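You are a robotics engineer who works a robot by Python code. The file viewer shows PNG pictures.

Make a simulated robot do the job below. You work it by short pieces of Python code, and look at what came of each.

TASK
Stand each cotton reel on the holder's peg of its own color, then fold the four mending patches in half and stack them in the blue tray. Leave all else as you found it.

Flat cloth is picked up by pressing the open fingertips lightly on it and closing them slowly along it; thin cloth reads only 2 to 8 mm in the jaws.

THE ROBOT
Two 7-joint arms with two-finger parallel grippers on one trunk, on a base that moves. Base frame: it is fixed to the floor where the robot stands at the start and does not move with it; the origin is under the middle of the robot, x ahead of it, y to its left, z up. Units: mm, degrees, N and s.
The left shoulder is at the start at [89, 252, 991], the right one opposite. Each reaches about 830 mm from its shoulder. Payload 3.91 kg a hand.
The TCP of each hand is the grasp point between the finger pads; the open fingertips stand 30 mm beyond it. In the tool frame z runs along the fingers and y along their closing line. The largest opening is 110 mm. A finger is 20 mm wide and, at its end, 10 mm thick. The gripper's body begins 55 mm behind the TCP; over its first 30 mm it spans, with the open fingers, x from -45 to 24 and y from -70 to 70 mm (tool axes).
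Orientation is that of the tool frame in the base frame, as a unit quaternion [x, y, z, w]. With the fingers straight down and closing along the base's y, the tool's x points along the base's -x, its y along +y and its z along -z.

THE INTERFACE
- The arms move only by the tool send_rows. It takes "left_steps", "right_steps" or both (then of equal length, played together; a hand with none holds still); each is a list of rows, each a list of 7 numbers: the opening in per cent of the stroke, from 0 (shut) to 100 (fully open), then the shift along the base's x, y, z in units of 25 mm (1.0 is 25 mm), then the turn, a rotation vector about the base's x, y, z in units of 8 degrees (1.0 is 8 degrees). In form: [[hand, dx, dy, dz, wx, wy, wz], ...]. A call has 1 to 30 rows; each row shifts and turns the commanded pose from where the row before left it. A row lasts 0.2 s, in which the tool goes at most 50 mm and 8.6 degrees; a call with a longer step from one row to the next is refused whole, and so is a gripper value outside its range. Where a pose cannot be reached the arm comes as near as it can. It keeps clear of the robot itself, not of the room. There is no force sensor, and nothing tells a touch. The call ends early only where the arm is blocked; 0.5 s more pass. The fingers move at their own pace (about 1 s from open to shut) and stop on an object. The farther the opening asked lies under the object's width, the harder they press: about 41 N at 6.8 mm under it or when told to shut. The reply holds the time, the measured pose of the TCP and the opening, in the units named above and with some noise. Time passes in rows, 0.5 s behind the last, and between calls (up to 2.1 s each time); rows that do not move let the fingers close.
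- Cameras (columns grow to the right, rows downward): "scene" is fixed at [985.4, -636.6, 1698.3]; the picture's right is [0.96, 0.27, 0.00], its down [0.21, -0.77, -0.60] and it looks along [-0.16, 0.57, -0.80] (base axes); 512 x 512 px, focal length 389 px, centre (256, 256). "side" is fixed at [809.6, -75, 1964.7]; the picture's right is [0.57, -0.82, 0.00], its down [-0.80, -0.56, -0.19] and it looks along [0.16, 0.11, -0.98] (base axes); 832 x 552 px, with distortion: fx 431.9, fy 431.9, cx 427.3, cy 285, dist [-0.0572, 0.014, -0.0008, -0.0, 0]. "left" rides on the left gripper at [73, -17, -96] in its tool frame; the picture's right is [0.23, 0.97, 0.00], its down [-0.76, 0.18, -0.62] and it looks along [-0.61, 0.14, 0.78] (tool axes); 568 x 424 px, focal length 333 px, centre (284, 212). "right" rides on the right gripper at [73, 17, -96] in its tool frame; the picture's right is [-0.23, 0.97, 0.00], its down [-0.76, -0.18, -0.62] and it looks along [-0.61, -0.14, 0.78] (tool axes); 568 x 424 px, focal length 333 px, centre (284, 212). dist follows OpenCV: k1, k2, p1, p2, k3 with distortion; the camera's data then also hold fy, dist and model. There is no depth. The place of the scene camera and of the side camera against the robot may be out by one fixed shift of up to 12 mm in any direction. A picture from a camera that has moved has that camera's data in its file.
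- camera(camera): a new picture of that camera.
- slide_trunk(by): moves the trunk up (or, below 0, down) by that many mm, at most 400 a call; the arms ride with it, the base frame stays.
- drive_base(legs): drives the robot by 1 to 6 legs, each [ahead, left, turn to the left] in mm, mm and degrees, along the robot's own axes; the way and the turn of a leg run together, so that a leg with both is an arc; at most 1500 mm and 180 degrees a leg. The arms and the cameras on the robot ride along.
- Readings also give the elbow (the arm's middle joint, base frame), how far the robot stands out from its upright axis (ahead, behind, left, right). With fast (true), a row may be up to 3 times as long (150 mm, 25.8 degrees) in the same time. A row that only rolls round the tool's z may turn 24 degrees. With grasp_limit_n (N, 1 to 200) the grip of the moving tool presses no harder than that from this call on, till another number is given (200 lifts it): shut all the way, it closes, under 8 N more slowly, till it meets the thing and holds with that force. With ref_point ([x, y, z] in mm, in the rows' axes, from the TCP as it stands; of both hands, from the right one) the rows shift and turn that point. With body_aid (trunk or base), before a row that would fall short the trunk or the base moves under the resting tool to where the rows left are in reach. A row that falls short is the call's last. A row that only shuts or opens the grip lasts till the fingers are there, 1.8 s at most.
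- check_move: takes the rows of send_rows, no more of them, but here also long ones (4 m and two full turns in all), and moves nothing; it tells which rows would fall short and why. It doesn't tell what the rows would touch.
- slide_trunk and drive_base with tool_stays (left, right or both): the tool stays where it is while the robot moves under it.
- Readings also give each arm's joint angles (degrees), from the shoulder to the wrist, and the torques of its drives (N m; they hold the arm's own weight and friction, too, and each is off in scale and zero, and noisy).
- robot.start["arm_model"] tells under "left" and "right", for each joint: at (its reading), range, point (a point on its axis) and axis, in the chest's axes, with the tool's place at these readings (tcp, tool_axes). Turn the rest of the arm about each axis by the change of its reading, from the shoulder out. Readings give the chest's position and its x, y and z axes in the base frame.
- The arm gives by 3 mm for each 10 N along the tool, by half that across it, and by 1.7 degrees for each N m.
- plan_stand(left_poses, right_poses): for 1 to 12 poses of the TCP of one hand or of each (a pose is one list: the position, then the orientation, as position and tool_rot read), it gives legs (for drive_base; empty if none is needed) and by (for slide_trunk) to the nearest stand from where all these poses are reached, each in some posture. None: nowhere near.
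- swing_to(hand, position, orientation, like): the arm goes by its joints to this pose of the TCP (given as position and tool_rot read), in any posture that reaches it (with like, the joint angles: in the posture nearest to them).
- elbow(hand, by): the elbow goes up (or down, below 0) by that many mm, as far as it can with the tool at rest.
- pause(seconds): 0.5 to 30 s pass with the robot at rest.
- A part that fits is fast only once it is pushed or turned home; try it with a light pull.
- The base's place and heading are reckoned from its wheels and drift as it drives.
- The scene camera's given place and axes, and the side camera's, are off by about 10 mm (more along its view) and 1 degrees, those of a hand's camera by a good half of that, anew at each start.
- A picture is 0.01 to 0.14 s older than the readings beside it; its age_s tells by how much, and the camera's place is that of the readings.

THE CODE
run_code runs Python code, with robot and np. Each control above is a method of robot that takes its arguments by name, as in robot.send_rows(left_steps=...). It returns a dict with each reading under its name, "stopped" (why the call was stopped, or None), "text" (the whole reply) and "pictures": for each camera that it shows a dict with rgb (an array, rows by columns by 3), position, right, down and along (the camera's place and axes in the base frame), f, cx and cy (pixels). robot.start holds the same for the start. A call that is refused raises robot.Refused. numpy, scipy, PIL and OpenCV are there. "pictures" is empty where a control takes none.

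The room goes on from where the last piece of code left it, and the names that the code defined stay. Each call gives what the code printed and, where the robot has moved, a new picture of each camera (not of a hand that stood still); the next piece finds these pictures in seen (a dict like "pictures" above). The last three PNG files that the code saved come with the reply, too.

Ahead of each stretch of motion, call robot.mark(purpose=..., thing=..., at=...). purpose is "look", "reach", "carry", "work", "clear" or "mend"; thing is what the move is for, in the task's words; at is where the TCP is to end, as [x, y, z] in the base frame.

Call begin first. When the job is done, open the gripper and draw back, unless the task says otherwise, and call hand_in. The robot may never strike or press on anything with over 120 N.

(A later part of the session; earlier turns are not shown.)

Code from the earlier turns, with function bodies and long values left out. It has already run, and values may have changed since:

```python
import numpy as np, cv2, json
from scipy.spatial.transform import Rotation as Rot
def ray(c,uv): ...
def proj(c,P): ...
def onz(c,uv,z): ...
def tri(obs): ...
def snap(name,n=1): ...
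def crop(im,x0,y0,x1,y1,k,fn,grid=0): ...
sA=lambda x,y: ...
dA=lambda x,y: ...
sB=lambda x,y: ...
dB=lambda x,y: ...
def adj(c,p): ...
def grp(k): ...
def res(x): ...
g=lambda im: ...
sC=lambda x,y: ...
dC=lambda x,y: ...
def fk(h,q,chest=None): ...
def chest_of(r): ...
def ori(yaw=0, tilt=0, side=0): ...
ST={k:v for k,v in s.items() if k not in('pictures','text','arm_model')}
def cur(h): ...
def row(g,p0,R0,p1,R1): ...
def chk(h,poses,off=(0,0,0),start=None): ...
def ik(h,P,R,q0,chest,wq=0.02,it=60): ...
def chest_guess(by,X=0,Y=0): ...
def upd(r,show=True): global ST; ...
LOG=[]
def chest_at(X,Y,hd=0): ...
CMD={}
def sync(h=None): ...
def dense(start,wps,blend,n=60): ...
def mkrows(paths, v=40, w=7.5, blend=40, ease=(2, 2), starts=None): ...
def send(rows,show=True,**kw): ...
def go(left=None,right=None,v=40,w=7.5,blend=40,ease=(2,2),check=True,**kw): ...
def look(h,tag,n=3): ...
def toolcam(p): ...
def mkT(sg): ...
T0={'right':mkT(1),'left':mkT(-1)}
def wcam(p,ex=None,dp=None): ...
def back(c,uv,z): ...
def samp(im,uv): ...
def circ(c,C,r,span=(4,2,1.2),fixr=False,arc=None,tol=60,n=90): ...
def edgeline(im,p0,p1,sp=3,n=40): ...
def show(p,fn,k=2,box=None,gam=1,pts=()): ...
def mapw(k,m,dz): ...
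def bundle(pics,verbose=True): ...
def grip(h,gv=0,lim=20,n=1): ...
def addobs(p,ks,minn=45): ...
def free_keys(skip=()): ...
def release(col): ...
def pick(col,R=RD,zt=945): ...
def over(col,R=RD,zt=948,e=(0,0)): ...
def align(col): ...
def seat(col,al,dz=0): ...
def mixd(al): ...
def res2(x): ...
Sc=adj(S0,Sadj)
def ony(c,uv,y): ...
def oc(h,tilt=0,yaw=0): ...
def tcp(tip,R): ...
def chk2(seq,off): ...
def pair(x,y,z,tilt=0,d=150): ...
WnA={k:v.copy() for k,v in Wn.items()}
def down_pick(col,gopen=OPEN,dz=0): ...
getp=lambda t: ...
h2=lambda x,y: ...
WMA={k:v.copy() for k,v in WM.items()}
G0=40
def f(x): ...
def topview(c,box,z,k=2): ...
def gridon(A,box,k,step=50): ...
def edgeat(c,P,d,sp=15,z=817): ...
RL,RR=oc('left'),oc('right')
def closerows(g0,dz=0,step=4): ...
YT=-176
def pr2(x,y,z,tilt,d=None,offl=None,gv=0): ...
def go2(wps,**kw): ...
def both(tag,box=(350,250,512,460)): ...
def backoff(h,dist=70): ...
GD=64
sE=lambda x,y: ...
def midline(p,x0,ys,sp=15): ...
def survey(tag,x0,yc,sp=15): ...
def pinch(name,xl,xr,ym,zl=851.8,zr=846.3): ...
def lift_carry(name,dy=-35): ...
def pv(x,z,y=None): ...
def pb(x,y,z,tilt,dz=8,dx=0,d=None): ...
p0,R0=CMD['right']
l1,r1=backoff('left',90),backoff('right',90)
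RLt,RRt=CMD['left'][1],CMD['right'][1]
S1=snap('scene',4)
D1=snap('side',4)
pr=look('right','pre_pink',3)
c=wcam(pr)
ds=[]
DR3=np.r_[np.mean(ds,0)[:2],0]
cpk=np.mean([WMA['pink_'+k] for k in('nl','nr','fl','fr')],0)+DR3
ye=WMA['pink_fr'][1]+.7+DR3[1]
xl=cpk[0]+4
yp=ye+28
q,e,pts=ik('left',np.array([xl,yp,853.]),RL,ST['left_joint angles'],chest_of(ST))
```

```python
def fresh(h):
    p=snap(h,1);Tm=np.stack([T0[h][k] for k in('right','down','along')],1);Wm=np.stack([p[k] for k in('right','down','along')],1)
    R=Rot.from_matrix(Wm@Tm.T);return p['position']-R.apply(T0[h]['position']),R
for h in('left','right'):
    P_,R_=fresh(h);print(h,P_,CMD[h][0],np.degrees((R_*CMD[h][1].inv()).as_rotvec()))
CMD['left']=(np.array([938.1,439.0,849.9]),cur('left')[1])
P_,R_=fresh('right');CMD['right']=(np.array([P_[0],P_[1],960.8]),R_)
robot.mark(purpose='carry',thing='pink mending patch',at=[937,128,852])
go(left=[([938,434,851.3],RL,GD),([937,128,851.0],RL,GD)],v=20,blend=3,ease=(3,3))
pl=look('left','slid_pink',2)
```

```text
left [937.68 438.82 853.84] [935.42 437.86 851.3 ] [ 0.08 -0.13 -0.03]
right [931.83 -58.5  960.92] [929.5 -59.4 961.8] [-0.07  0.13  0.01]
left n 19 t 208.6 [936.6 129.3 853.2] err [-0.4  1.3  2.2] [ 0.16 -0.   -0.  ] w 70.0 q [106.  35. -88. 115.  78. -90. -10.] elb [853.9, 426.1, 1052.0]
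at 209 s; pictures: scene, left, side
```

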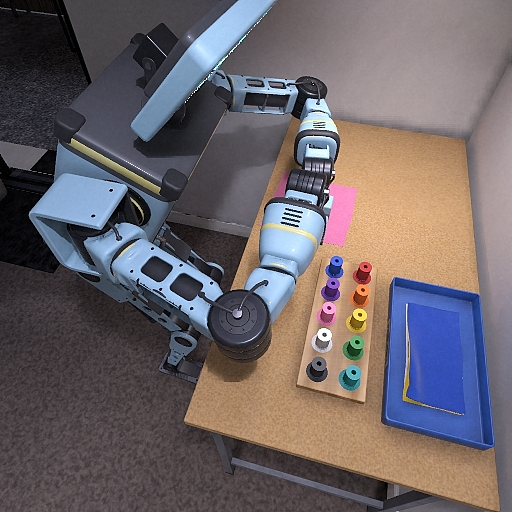

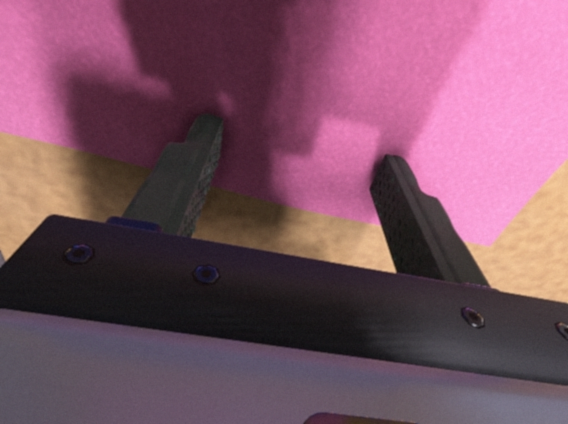

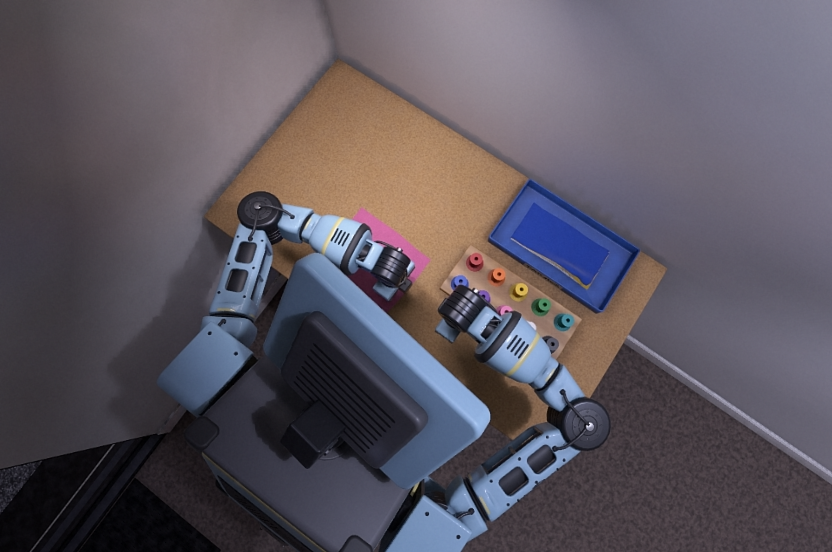

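```python
yc=228
robot.mark(purpose='reach',thing='pink mending patch',at=[931,yc-80,848])
l0=CMD['left'][0];r0=CMD['right'][0]
go(left=[(l0+[0,0,45],RL,GD),([934,yc+80,907],RL,G0)],right=[(r0+[0,5,0],RR,G0),([931,yc-80,902],RR,G0)],v=[20,40],blend=20)
ml,mr,ym=survey('hover_pink',931,yc,18)
pl=[p for p in LOG if p['tag']=='hover_pink' and p['h']=='left'][-1];pr=getp('hover_pink')
for x in(830,870,930,1000,1040): print(x,edgeat(wcam(pl),(x,yc+124),(0,1),14,819.8),edgeat(wcam(pr),(x,yc-124),(0,1),14,816.5))
```

```text
left n 10 t 211.2 [932.9 308.1 907.7] err [-1.1  0.1  0.7] [-0.32 -0.   -0.32] w 43.9 q [109.  65. -82. 122.  86. -91. -34.] elb [736.9, 547.1, 1091.0]
right n 10 t 211.2 [931.  147.4 902.6] err [ 0.  -0.6  0.6] [ 0.08  0.24 -0.16] w 44.5 q [113.  -9. -88.  80.  85. -92.  -0.] elb [901.1, -160.1, 1086.7]
left 343 814.0 1058.4 mid 936.2 w 244.4
left 308 812.5 1057.6 mid 935.1 w 245.2
left 273 810.8 1057.8 mid 934.3 w 247.0
right 113 799.5 1046.2 mid 922.9 w 246.8
right 148 798.3 1047.9 mid 923.1 w 249.6
right 183 801.5 1052.0 mid 926.7 w 250.5
y edges 345.02931969090525 97.47960508382644 221.25446238736583
830 [830.   361.85] [830.  116.9]
870 [870.   341.49] [870.   116.83]
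930 [930.   350.23] [930.    99.22]
1000 [1000.    345.06] [1000.     97.41]
1040 [1040.    345.11] [1040.     96.88]
at 211 s; pictures: scene, right, left, side, a.png
```

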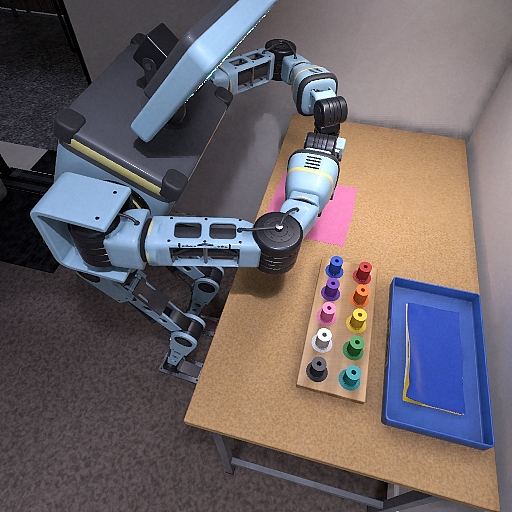

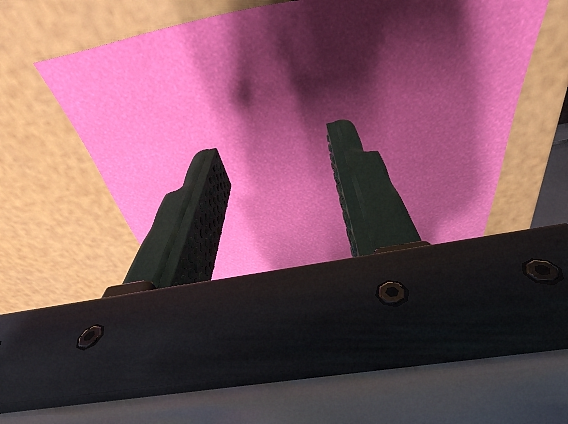

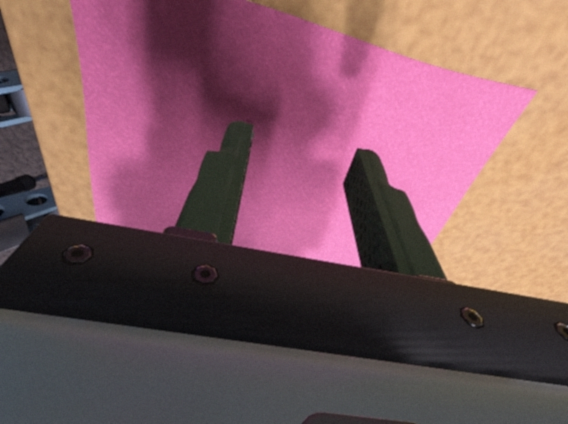

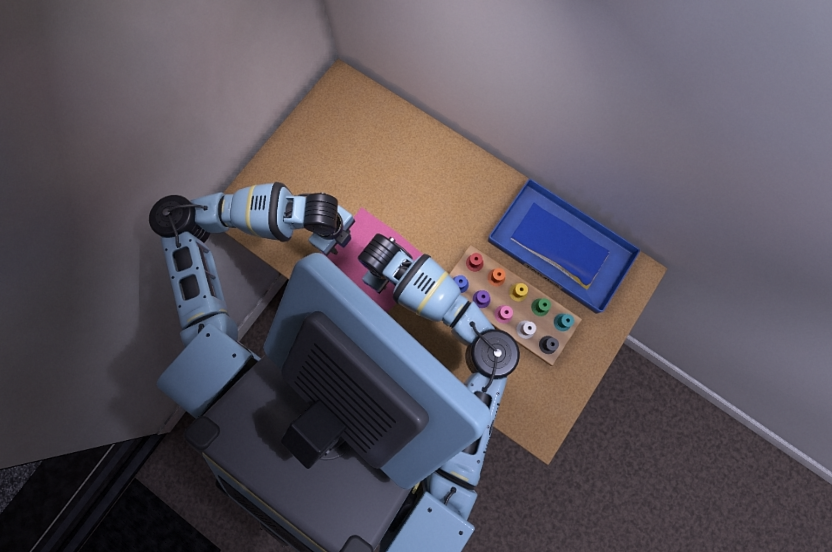

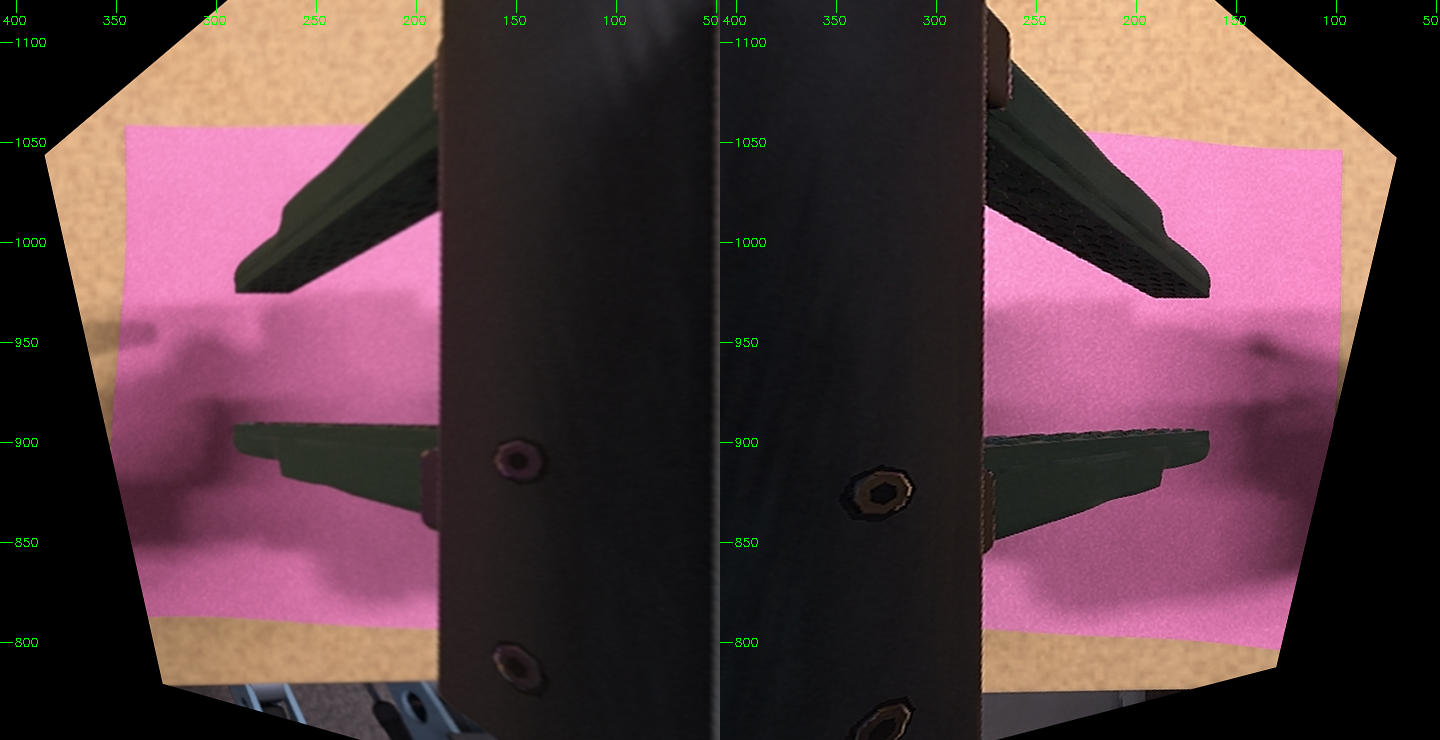

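```python
RL3,RR3=oc('left',0,-3),oc('right',0,-3);ym=224.7;zl,zr=850.8,847.3
go(left=[([935.8,ym+80,zl+9],RL3,G0),([935.8,ym+80,zl],RL3,G0)],right=[([923.7,ym-79.5,zr+9],RR3,G0),([923.7,ym-79.5,zr],RR3,G0)],v=[22,6],blend=0,ease=(1,1))
gv={h:ST[h+'_position'][2]-CMD[h][0][2] for h in('left','right')};print('give',gv)
assert 1.4<min(gv.values()) and max(gv.values())<3.6
robot.mark(purpose='work',thing='pink mending patch',at=[923.7,ym-80,849])
send({'left':closerows(G0,None),'right':closerows(G0,None)},grasp_limit_n=20)
pl,pr,S1=both('pinch_pink',(230,120,400,300))
```

```text
left n 5 t 212.5 [935.4 304.8 853.6] err [-0.4  0.1  2.8] [0.   0.16 0.  ] w 43.9 q [105.  63. -87. 120.  80. -85. -37.] elb [742.0, 543.0, 1074.9]
right n 5 t 212.5 [923.9 145.1 849.7] err [ 0.2 -0.1  2.4] [ 0.32 -0.17  0.25] w 44.2 q [108.  -9. -92.  81.  80. -87.   4.] elb [897.0, -163.1, 1057.2]
give {'left': np.float64(2.800000000000068), 'right': np.float64(2.400000000000091)}
left n 10 t 217.6 [935.6 304.5 853.5] err [-0.2 -0.2  2.7] [-0.16  0.17 -0.08] w 2.0 q [105.  63. -87. 120.  80. -85. -37.] elb [742.0, 543.1, 1074.0]
right n 10 t 217.6 [923.2 145.  849.6] err [-0.5 -0.2  2.3] [ 0.32 -0.01  0.08] w 2.0 q [108.  -9. -92.  81.  80. -88.   4.] elb [897.1, -163.0, 1055.9]
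at 218 s; pictures: scene, right, left, side, a.png, b.png
```

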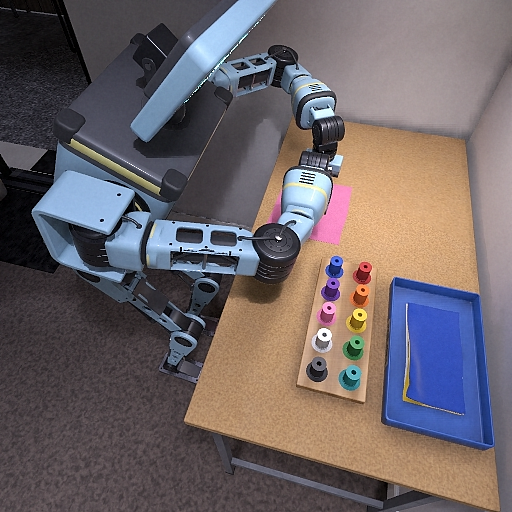

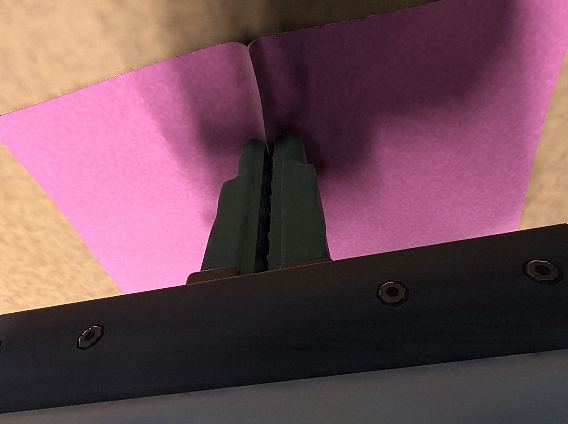

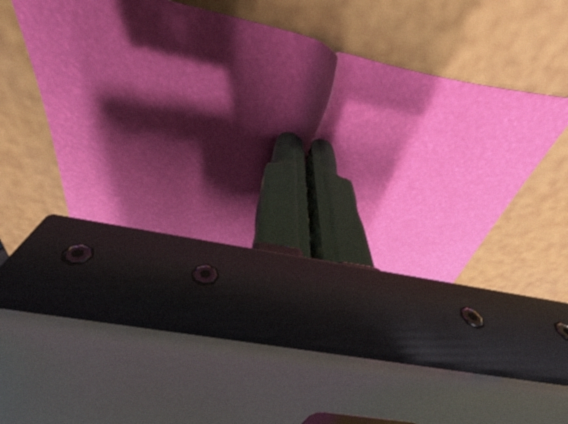

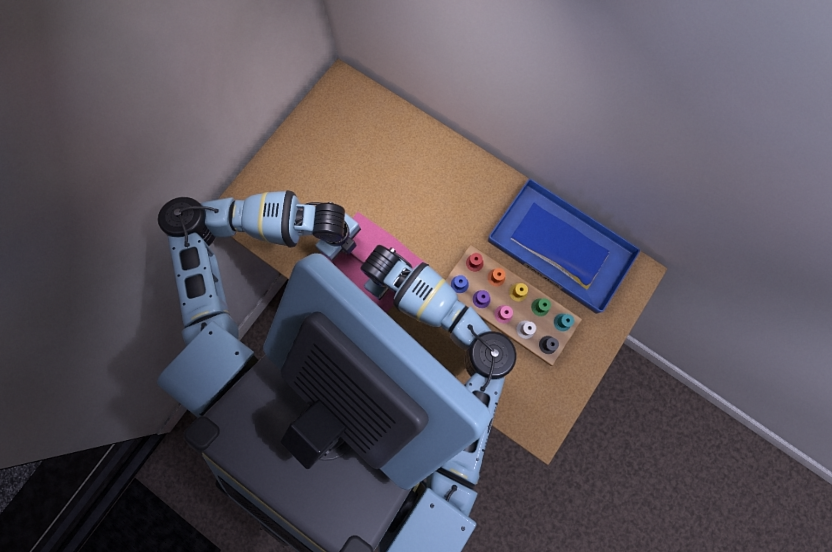

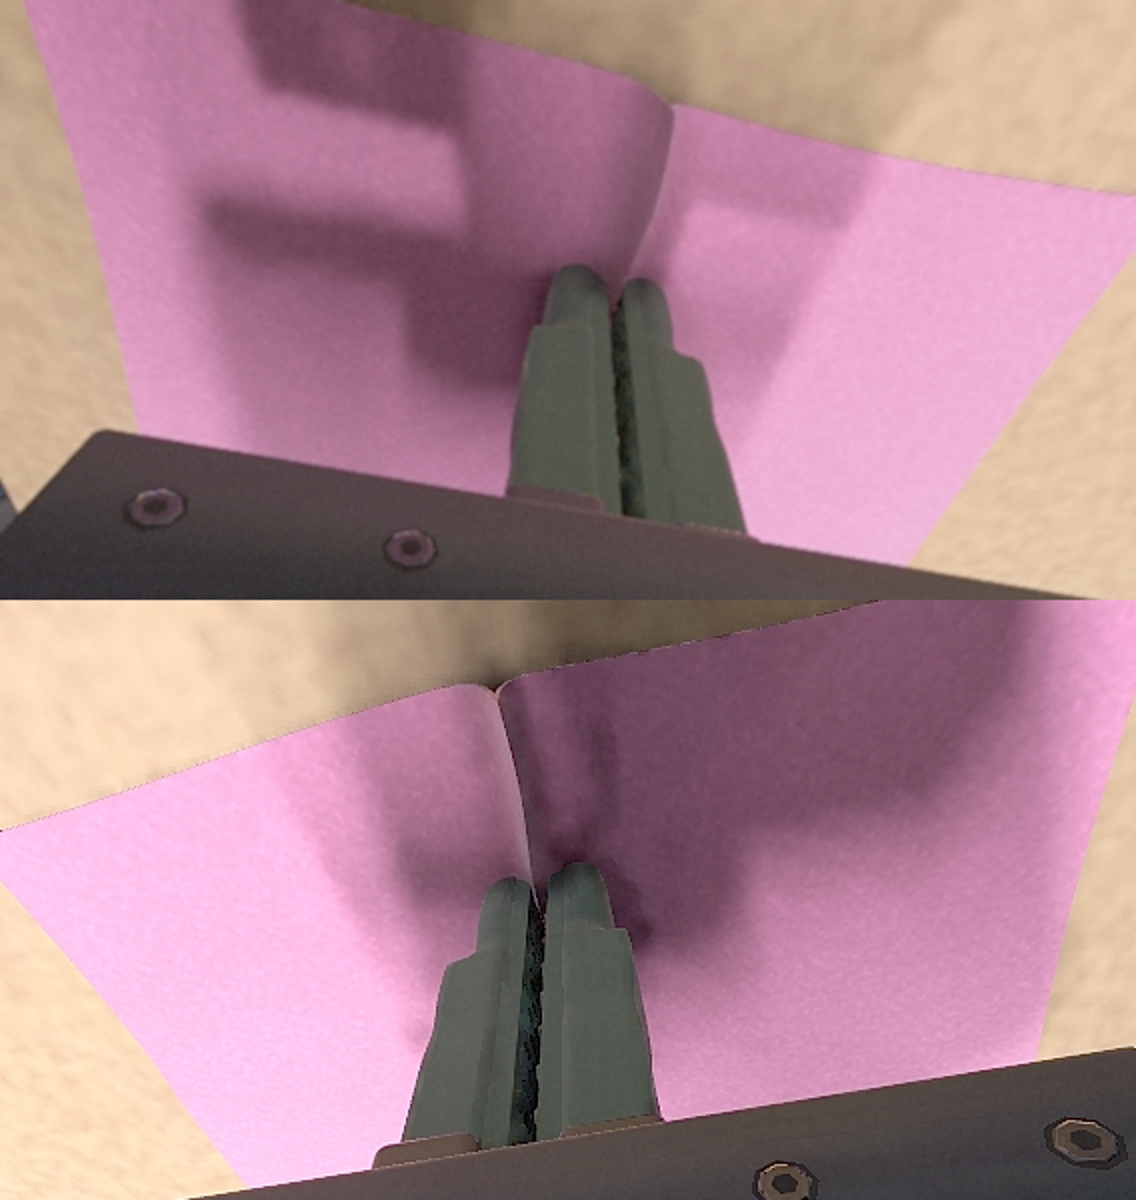

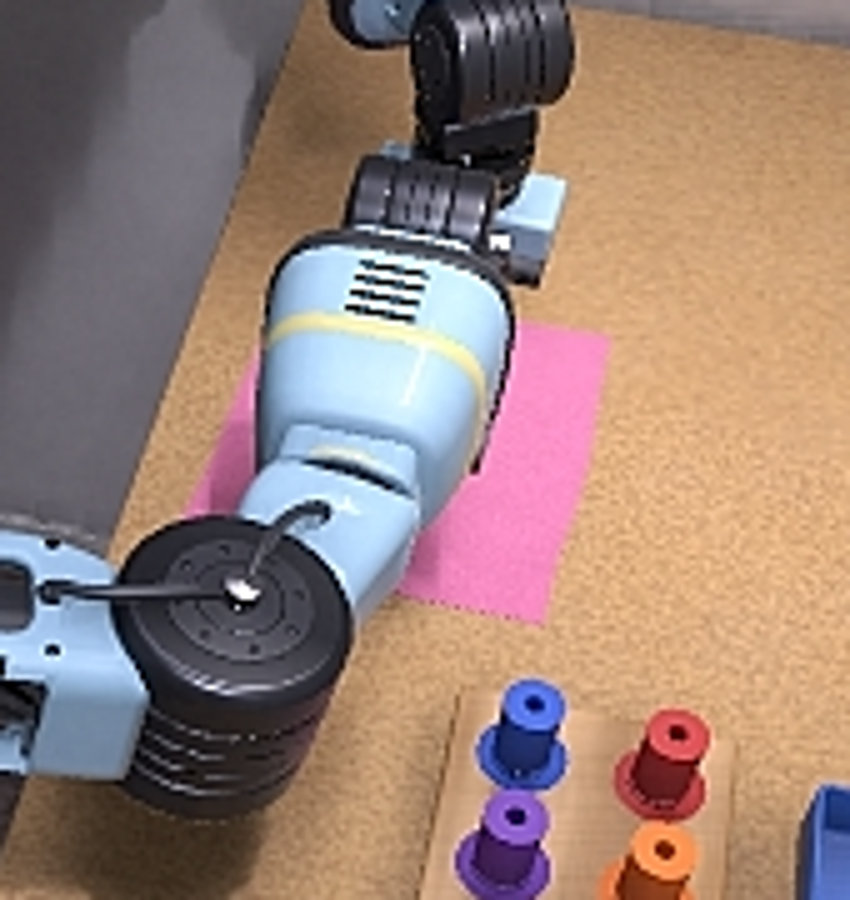

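```python
robot.mark(purpose='carry',thing='pink mending patch',at=[1235,YT-74,872])
go2([pr2(938,208,984,0,159.5)],v=20,ease=(3,3))
cp=np.array(ST['chest position']);print(cp)
dv=np.array([777,24.5])-cp[:2];hd=np.radians(ST['robot x, y, heading'][2])
r=upd(robot.drive_base(legs=[[float(dv[0]*np.cos(hd)+dv[1]*np.sin(hd)),float(-dv[0]*np.sin(hd)+dv[1]*np.cos(hd)),0]]))
for h in('left','right'):
    CMD[h]=fresh(h);print(h,CMD[h][0],ST[h+'_position'])
pl,pr,S1=both('hang_pink',(330,150,500,330))
```

```text
left n 12 t 220.4 [ 941.   287.9 1020.5] err [-0.5   0.15  1.  ] [-0.16  0.   -0.  ] w 2.0 q [ 121.   59.  -76.  118.   99. -104.  -30.] elb [766.1, 529.8, 1133.1]
right n 12 t 220.4 [ 938.4  127.8 1014.3] err [ 0.4  -0.45  0.3 ] [ 0.16 -0.16 -0.16] w 2.0 q [ 123.   -7.  -80.   81.   93. -100.   -1.] elb [903.9, -174.1, 1147.0]
[ 558.1    5.3 1125.8]
stopped None t 222.8 base [724.8, 25.2, 1.8] out [500.0, 300.0, 590.0, 310.0] chest [774.6, 26.1, 1125.9]
  left [1154.2, 313.7, 1020.3] [0.703, 0.711, -0.003, -0.001] w 2.0 q [121.0, 58.8, -75.8, 117.8, 99.3, -103.8, -30.5] elb [976.0, 553.1, 1132.1]
  right [1153.4, 153.7, 1014.4] [0.711, -0.703, 0.0, -0.001] w 2.0 q [122.9, -6.8, -79.5, 81.0, 92.7, -100.5, -0.8] elb [1123.0, -147.9, 1147.0]
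left [1154.24  313.62 1020.04] [1154.2, 313.7, 1020.3]
right [1154.71  154.15 1013.99] [1153.4, 153.7, 1014.4]
at 225 s; pictures: scene, right, left, side, a.png, b.png
```

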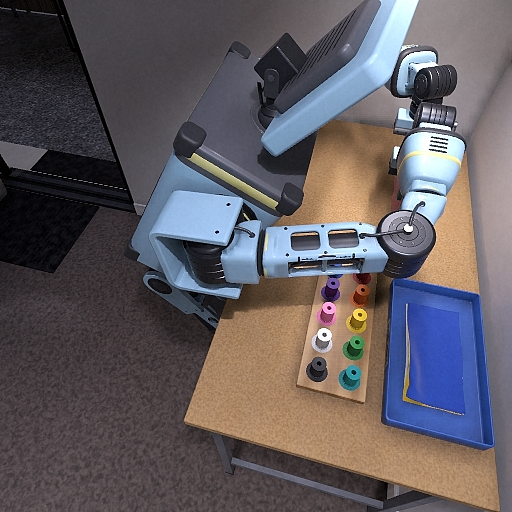

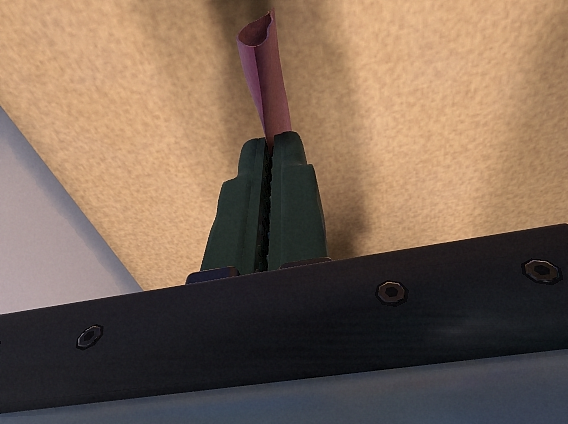

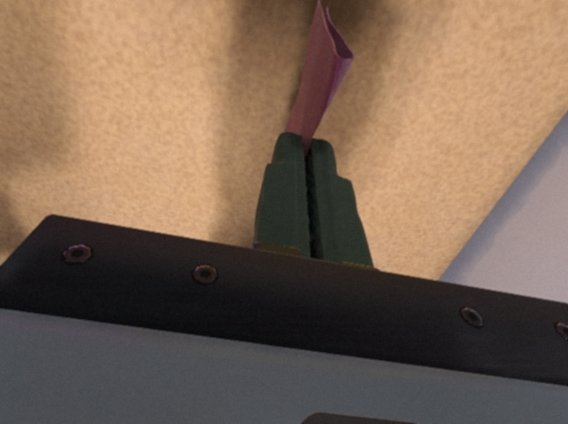

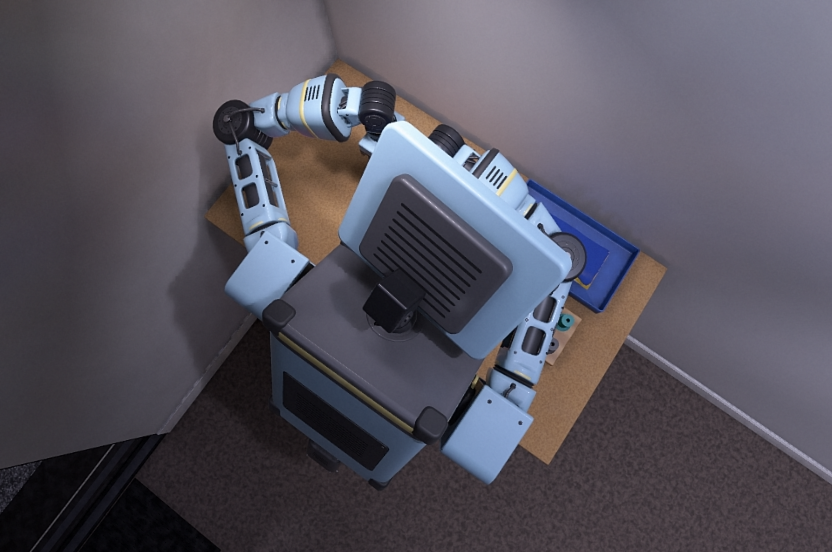

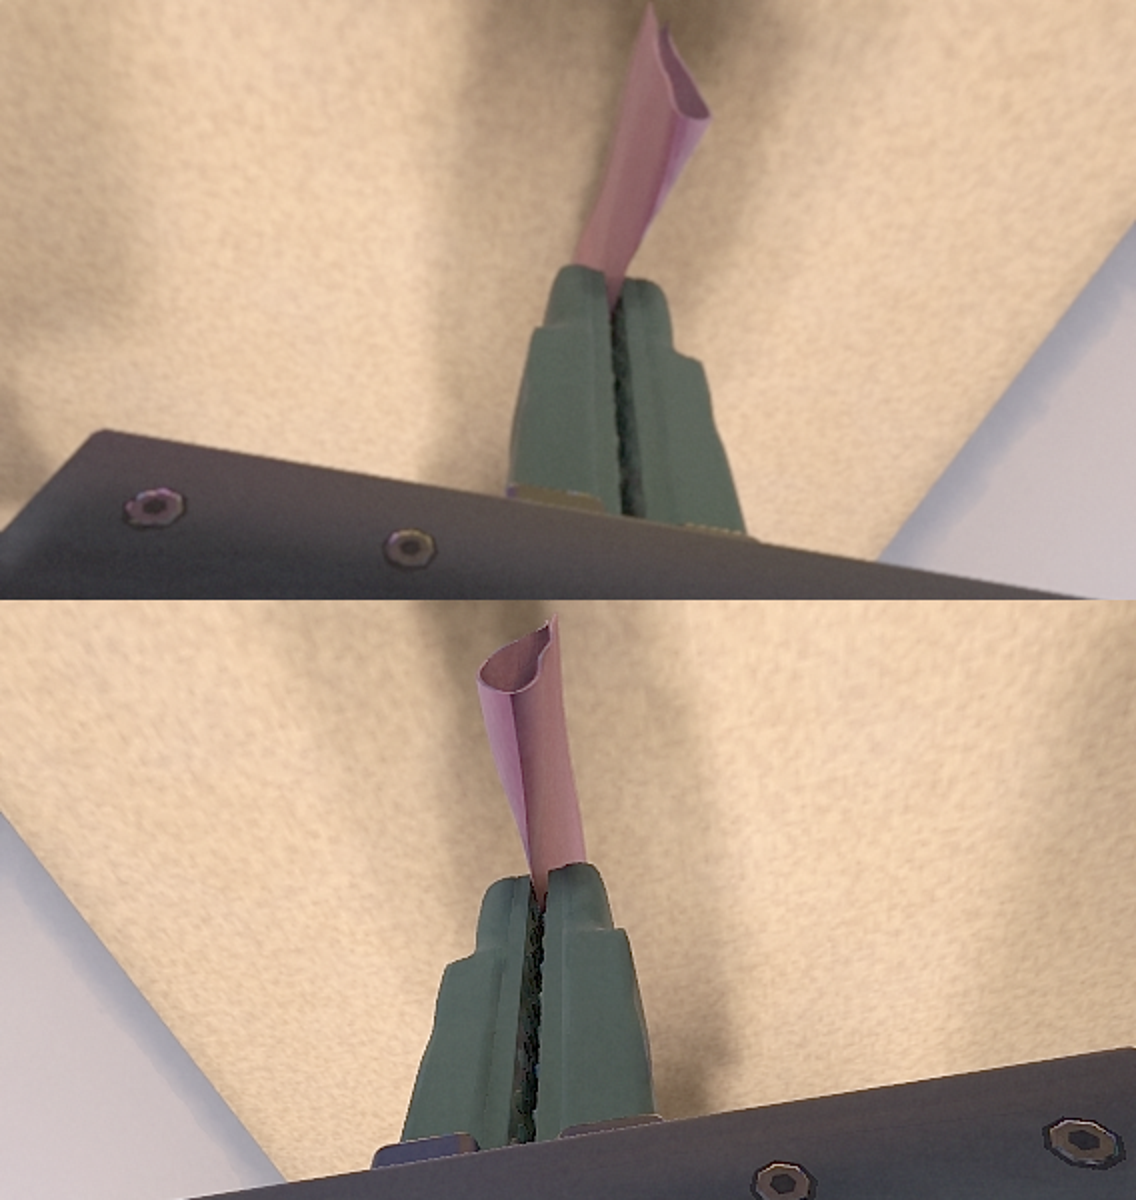

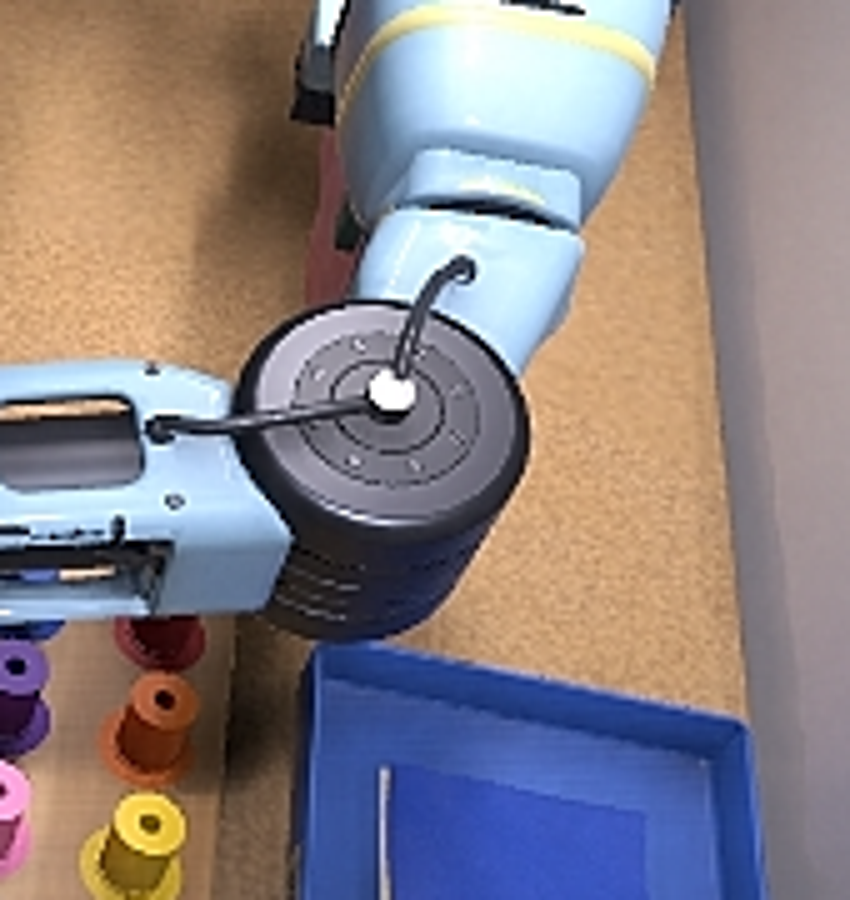

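```python
go2([pr2(1285,25,988,14,159),pr2(1348,YT+6,978,25,158.5)],v=32,blend=90,ease=(3,4))
pl,pr,S1=both('tray_pink')
```

```text
left hand would fall short: row 18 (row 18: the arm would meet the robot's body; short by 6.0 mm and 0.0 degrees; no clear posture reaches the last pose from here; it does with the base 0.0 mm ahead and -100.0 to the left and the trunk moved by -150.0; with body_aid the robot looks for a place from which the rows are in reach)
Traceback (most recent call last):
  File "code73", line 2, in <module>
    go2([pr2(1285,25,988,14,159),pr2(1348,YT+6,978,25,158.5)],v=32,blend=90,ease=(3,4))
    ~~~^^^^^^^^^^^^^^^^^^^^^^^^^^^^^^^^^^^^^^^^^^^^^^^^^^^^^^^^^^^^^^^^^^^^^^^^^^^^^^^^
  File "code42", line 5, in go2
    def go2(wps,**kw): return go(left=[w[0] for w in wps],right=[w[1] for w in wps],**kw)
                              ~~^^^^^^^^^^^^^^^^^^^^^^^^^^^^^^^^^^^^^^^^^^^^^^^^^^^^^^^^^
  File "code11", line 59, in go
    if 'every row is in reach' not in t: print(t);raise RuntimeError('check')
                                                  ^^^^^^^^^^^^^^^^^^^^^^^^^^^
RuntimeError: check
at 225 s; pictures: scene, side
```

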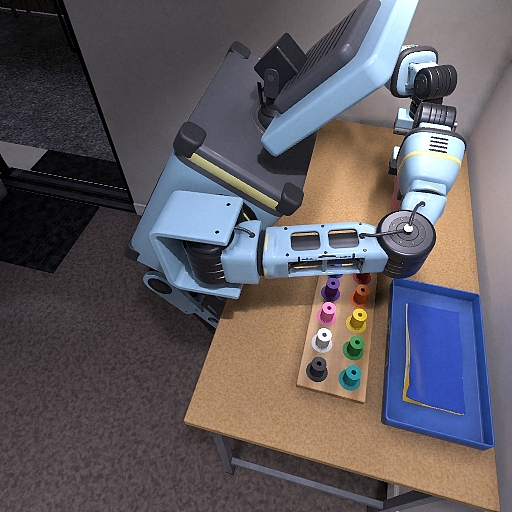

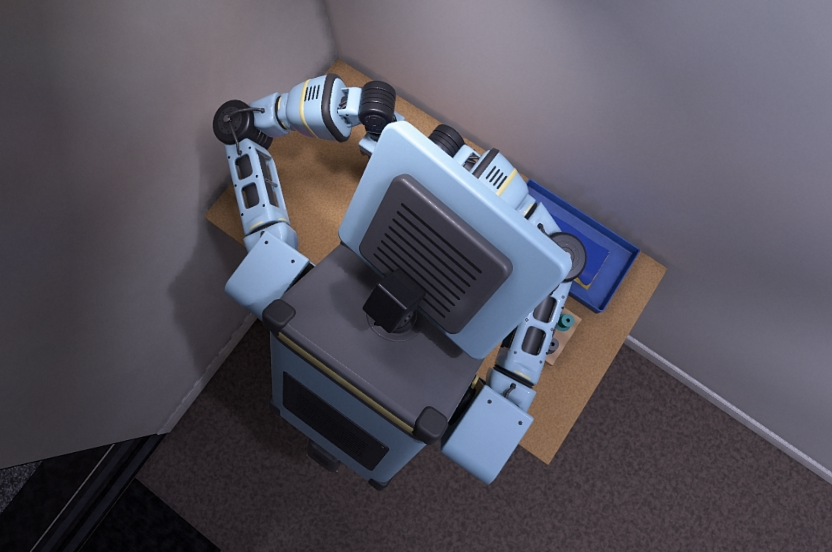

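```python
def test(wps,**kw):
    rows=mkrows({'left':[w[0] for w in wps],'right':[w[1] for w in wps]},**kw)
    return len(rows['left']),robot.check_move(**{h+'_steps':[list(map(float,x)) for x in r[:30]] for h,r in rows.items()})['text'][:110]
for xe,ye,ze in[(1346,YT+6,966),(1344,YT+8,966),(1340,YT+10,966)]:
    print(xe,ye,ze,test([pr2(1285,25,984,14,159),pr2(xe,ye,ze,25,158.5),pr2(1351,YT+6,947,25,158.5),pr2(1243,YT+6,845,25,159)],v=[32,32,16,25],blend=[90,0,12],ease=(1,1)))
```

```text
1346 -170 966 (23, "left hand would fall short: row 16 (row 16: the arm would meet the robot's body; short by 7.0 mm and 0.0 degre")
1344 -168 966 (23, 'every row is in reach')
1340 -166 966 (22, 'every row is in reach')
at 225 s; pictures: scene, side
```

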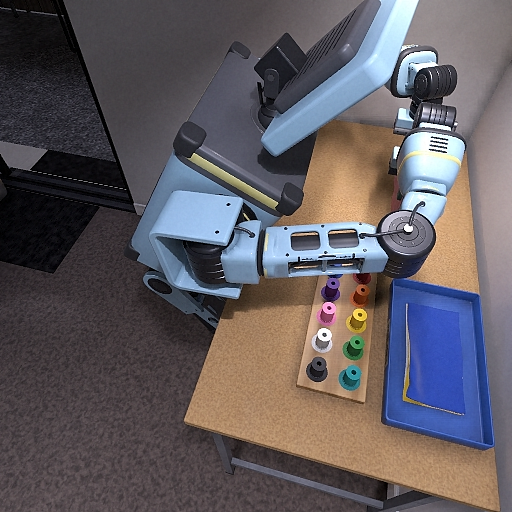

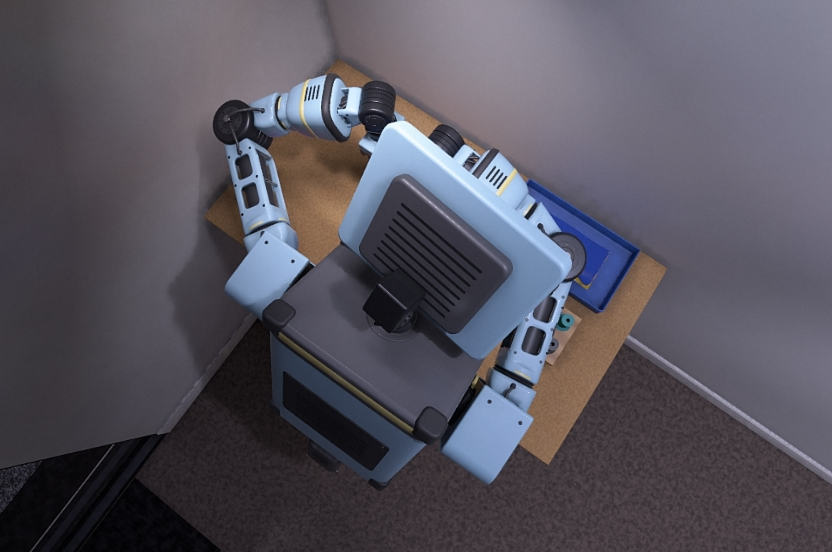

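```python
go2([pr2(1285,25,986,14,159),pr2(1342,YT+10,968,26,158.5)],v=32,blend=90,ease=(3,4))
pl,pr,S1=both('tray_pink')
```

```text
left n 18 t 228.8 [1332.5  -86.6 1000.7] err [0.15 0.15 0.24] [ 0.06 -0.09  0.1 ] w 2.0 q [123. -13. -86.  57.  68. -85. -22.] elb [1105.9, 184.9, 1143.0]
right n 18 t 228.8 [1327.2 -245.5  994.9] err [-1.65 -0.25 -0.06] [ 0.3  -0.17  0.15] w 2.0 q [117.  52. -80. 103.  71. -82. -39.] elb [1031.0, -465.0, 1116.0]
at 229 s; pictures: scene, right, left, side, a.png, b.png
```

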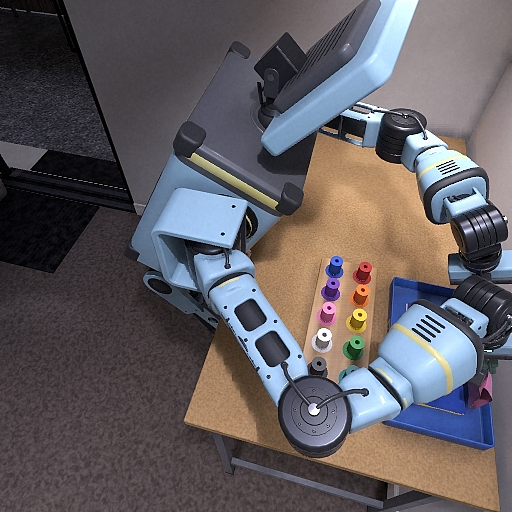

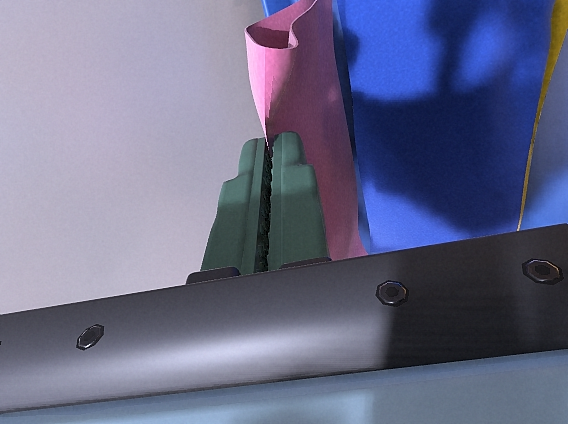

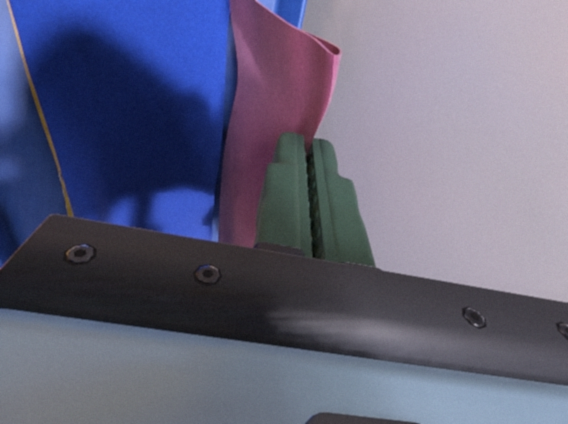

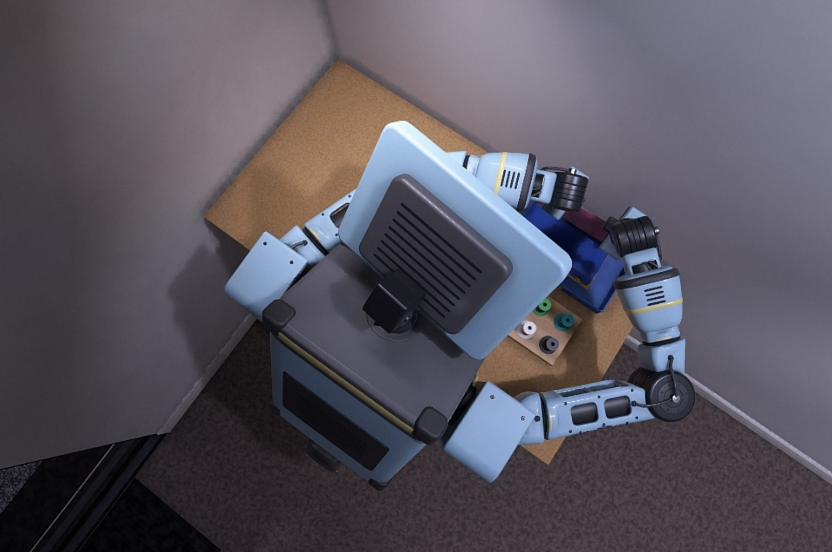

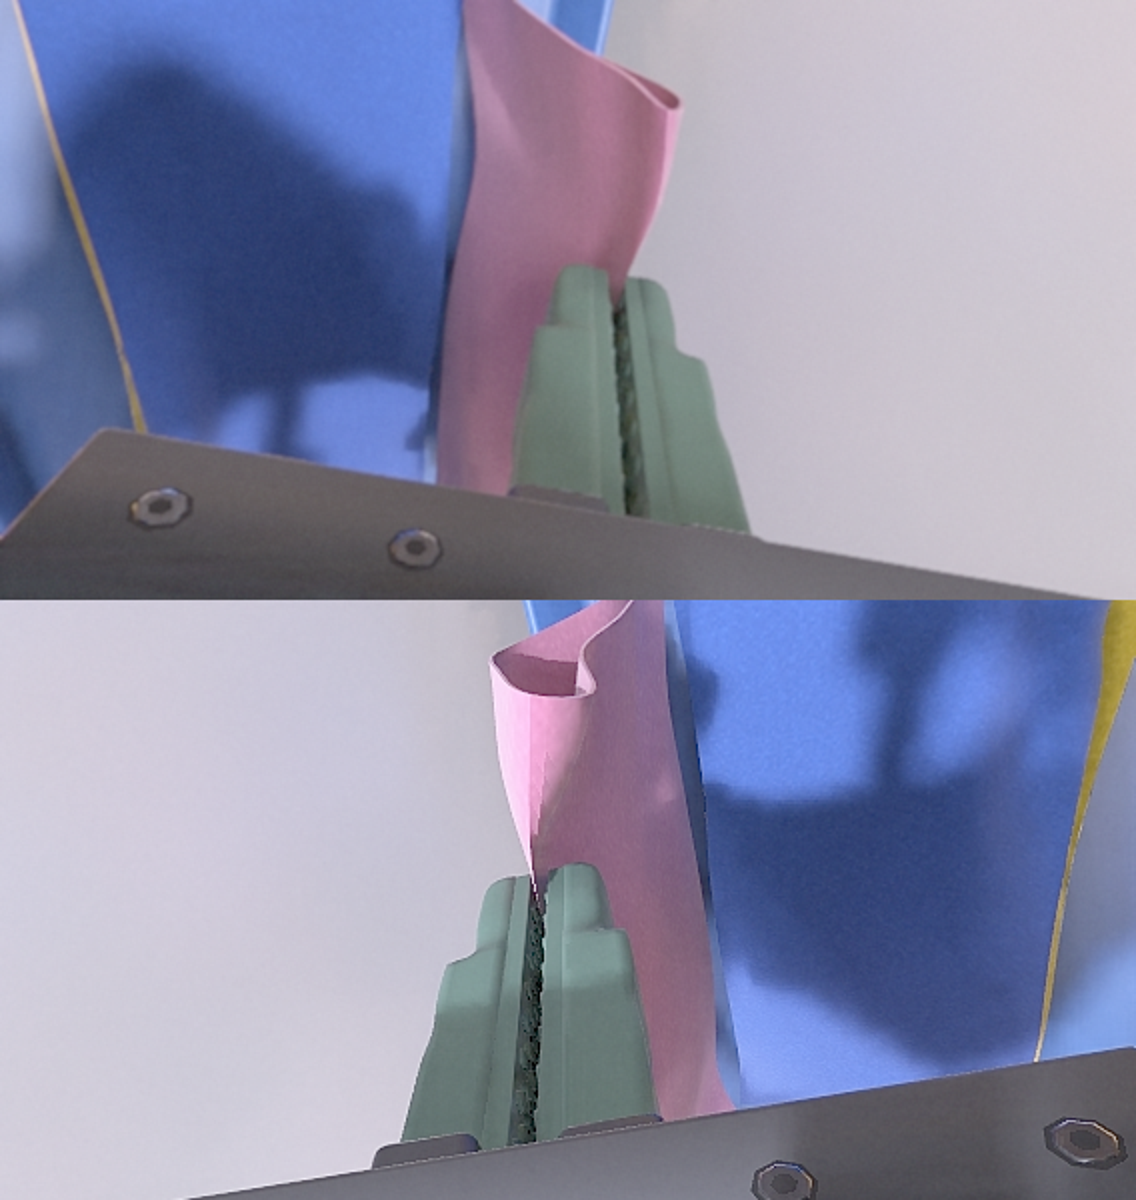

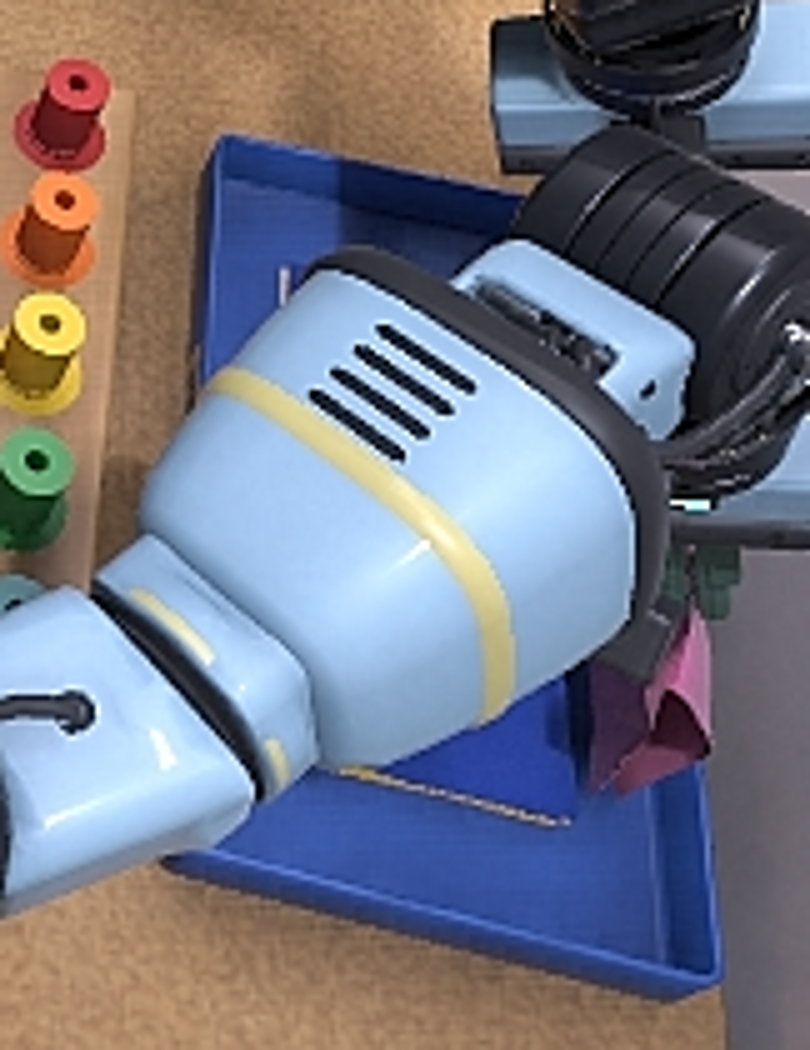

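```python
def lp(tag,h): return [p for p in LOG if p['tag']==tag and p['h']==h][-1]
out={}
for tag,uv in[('tray_white',(548,172)),('tray_yellow',(533,176)),('tray_blue',(533,167)),('tray_pink',(500,172))]:
    p=lp(tag,'left');P=p['P']+Rot.from_quat(p['Q']).apply([-24,-70,-55]);Q=onz(Sc,sE(*uv),P[2]-5);out[tag]=(P-Q)[:2];print(tag,P,out[tag])
print('drift vs yellow',out['tray_pink']-out['tray_yellow'],'blue vs yellow',out['tray_blue']-out['tray_yellow'])
for tag,uvs in[('tray_yellow',[(297,0),(294,13)]),('tray_pink',[(306,0),(302,26)])]:
    print(tag,back(wcam(lp(tag,'left')),uvs,857))
```

```text
tray_white [1256.17 -121.73 1028.35] [-13.46  -5.02]
tray_yellow [1252.12 -121.34 1024.36] [-13.32  -4.17]
tray_blue [1251.16 -117.85 1028.21] [-12.82  -2.17]
tray_pink [1245.49 -110.77 1019.29] [-9.24  3.95]
drift vs yellow [4.08 8.12] blue vs yellow [0.5 2. ]
tray_yellow [[1394.52  -53.57  857.  ]
 [1394.34  -61.12  857.  ]]
tray_pink [[1396.46  -41.42  857.  ]
 [1397.94  -56.63  857.  ]]
at 229 s; pictures: none, as the robot has not moved
```

```python
CMD['right']=(CMD['right'][0]+[-1.5,0,0],CMD['right'][1])
go2([pr2(1349,YT+8,948,26.5,158.5),pr2(1244,YT+8,846,26,159)],v=[16,15],blend=12,ease=(1,3))
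pl,pr,S1=both('laid_pink')
```

```text
left n 13 t 232.3 [1234.9  -88.1  878.8] err [0.55 0.4  0.34] [-0.21 -0.01  0.2 ] w 2.0 q [112.  -7. -95.  82.  59. -84.   1.] elb [1112.9, 216.9, 1080.1]
right n 13 t 232.3 [1231.4 -247.6  873.6] err [ 0.55 -0.1   0.64] [ 0.36 -0.07  0.25] w 2.0 q [105.  63. -88. 123.  56. -73. -24.] elb [978.0, -505.0, 1077.0]
at 232 s; pictures: scene, right, left, side, a.png, b.png
```

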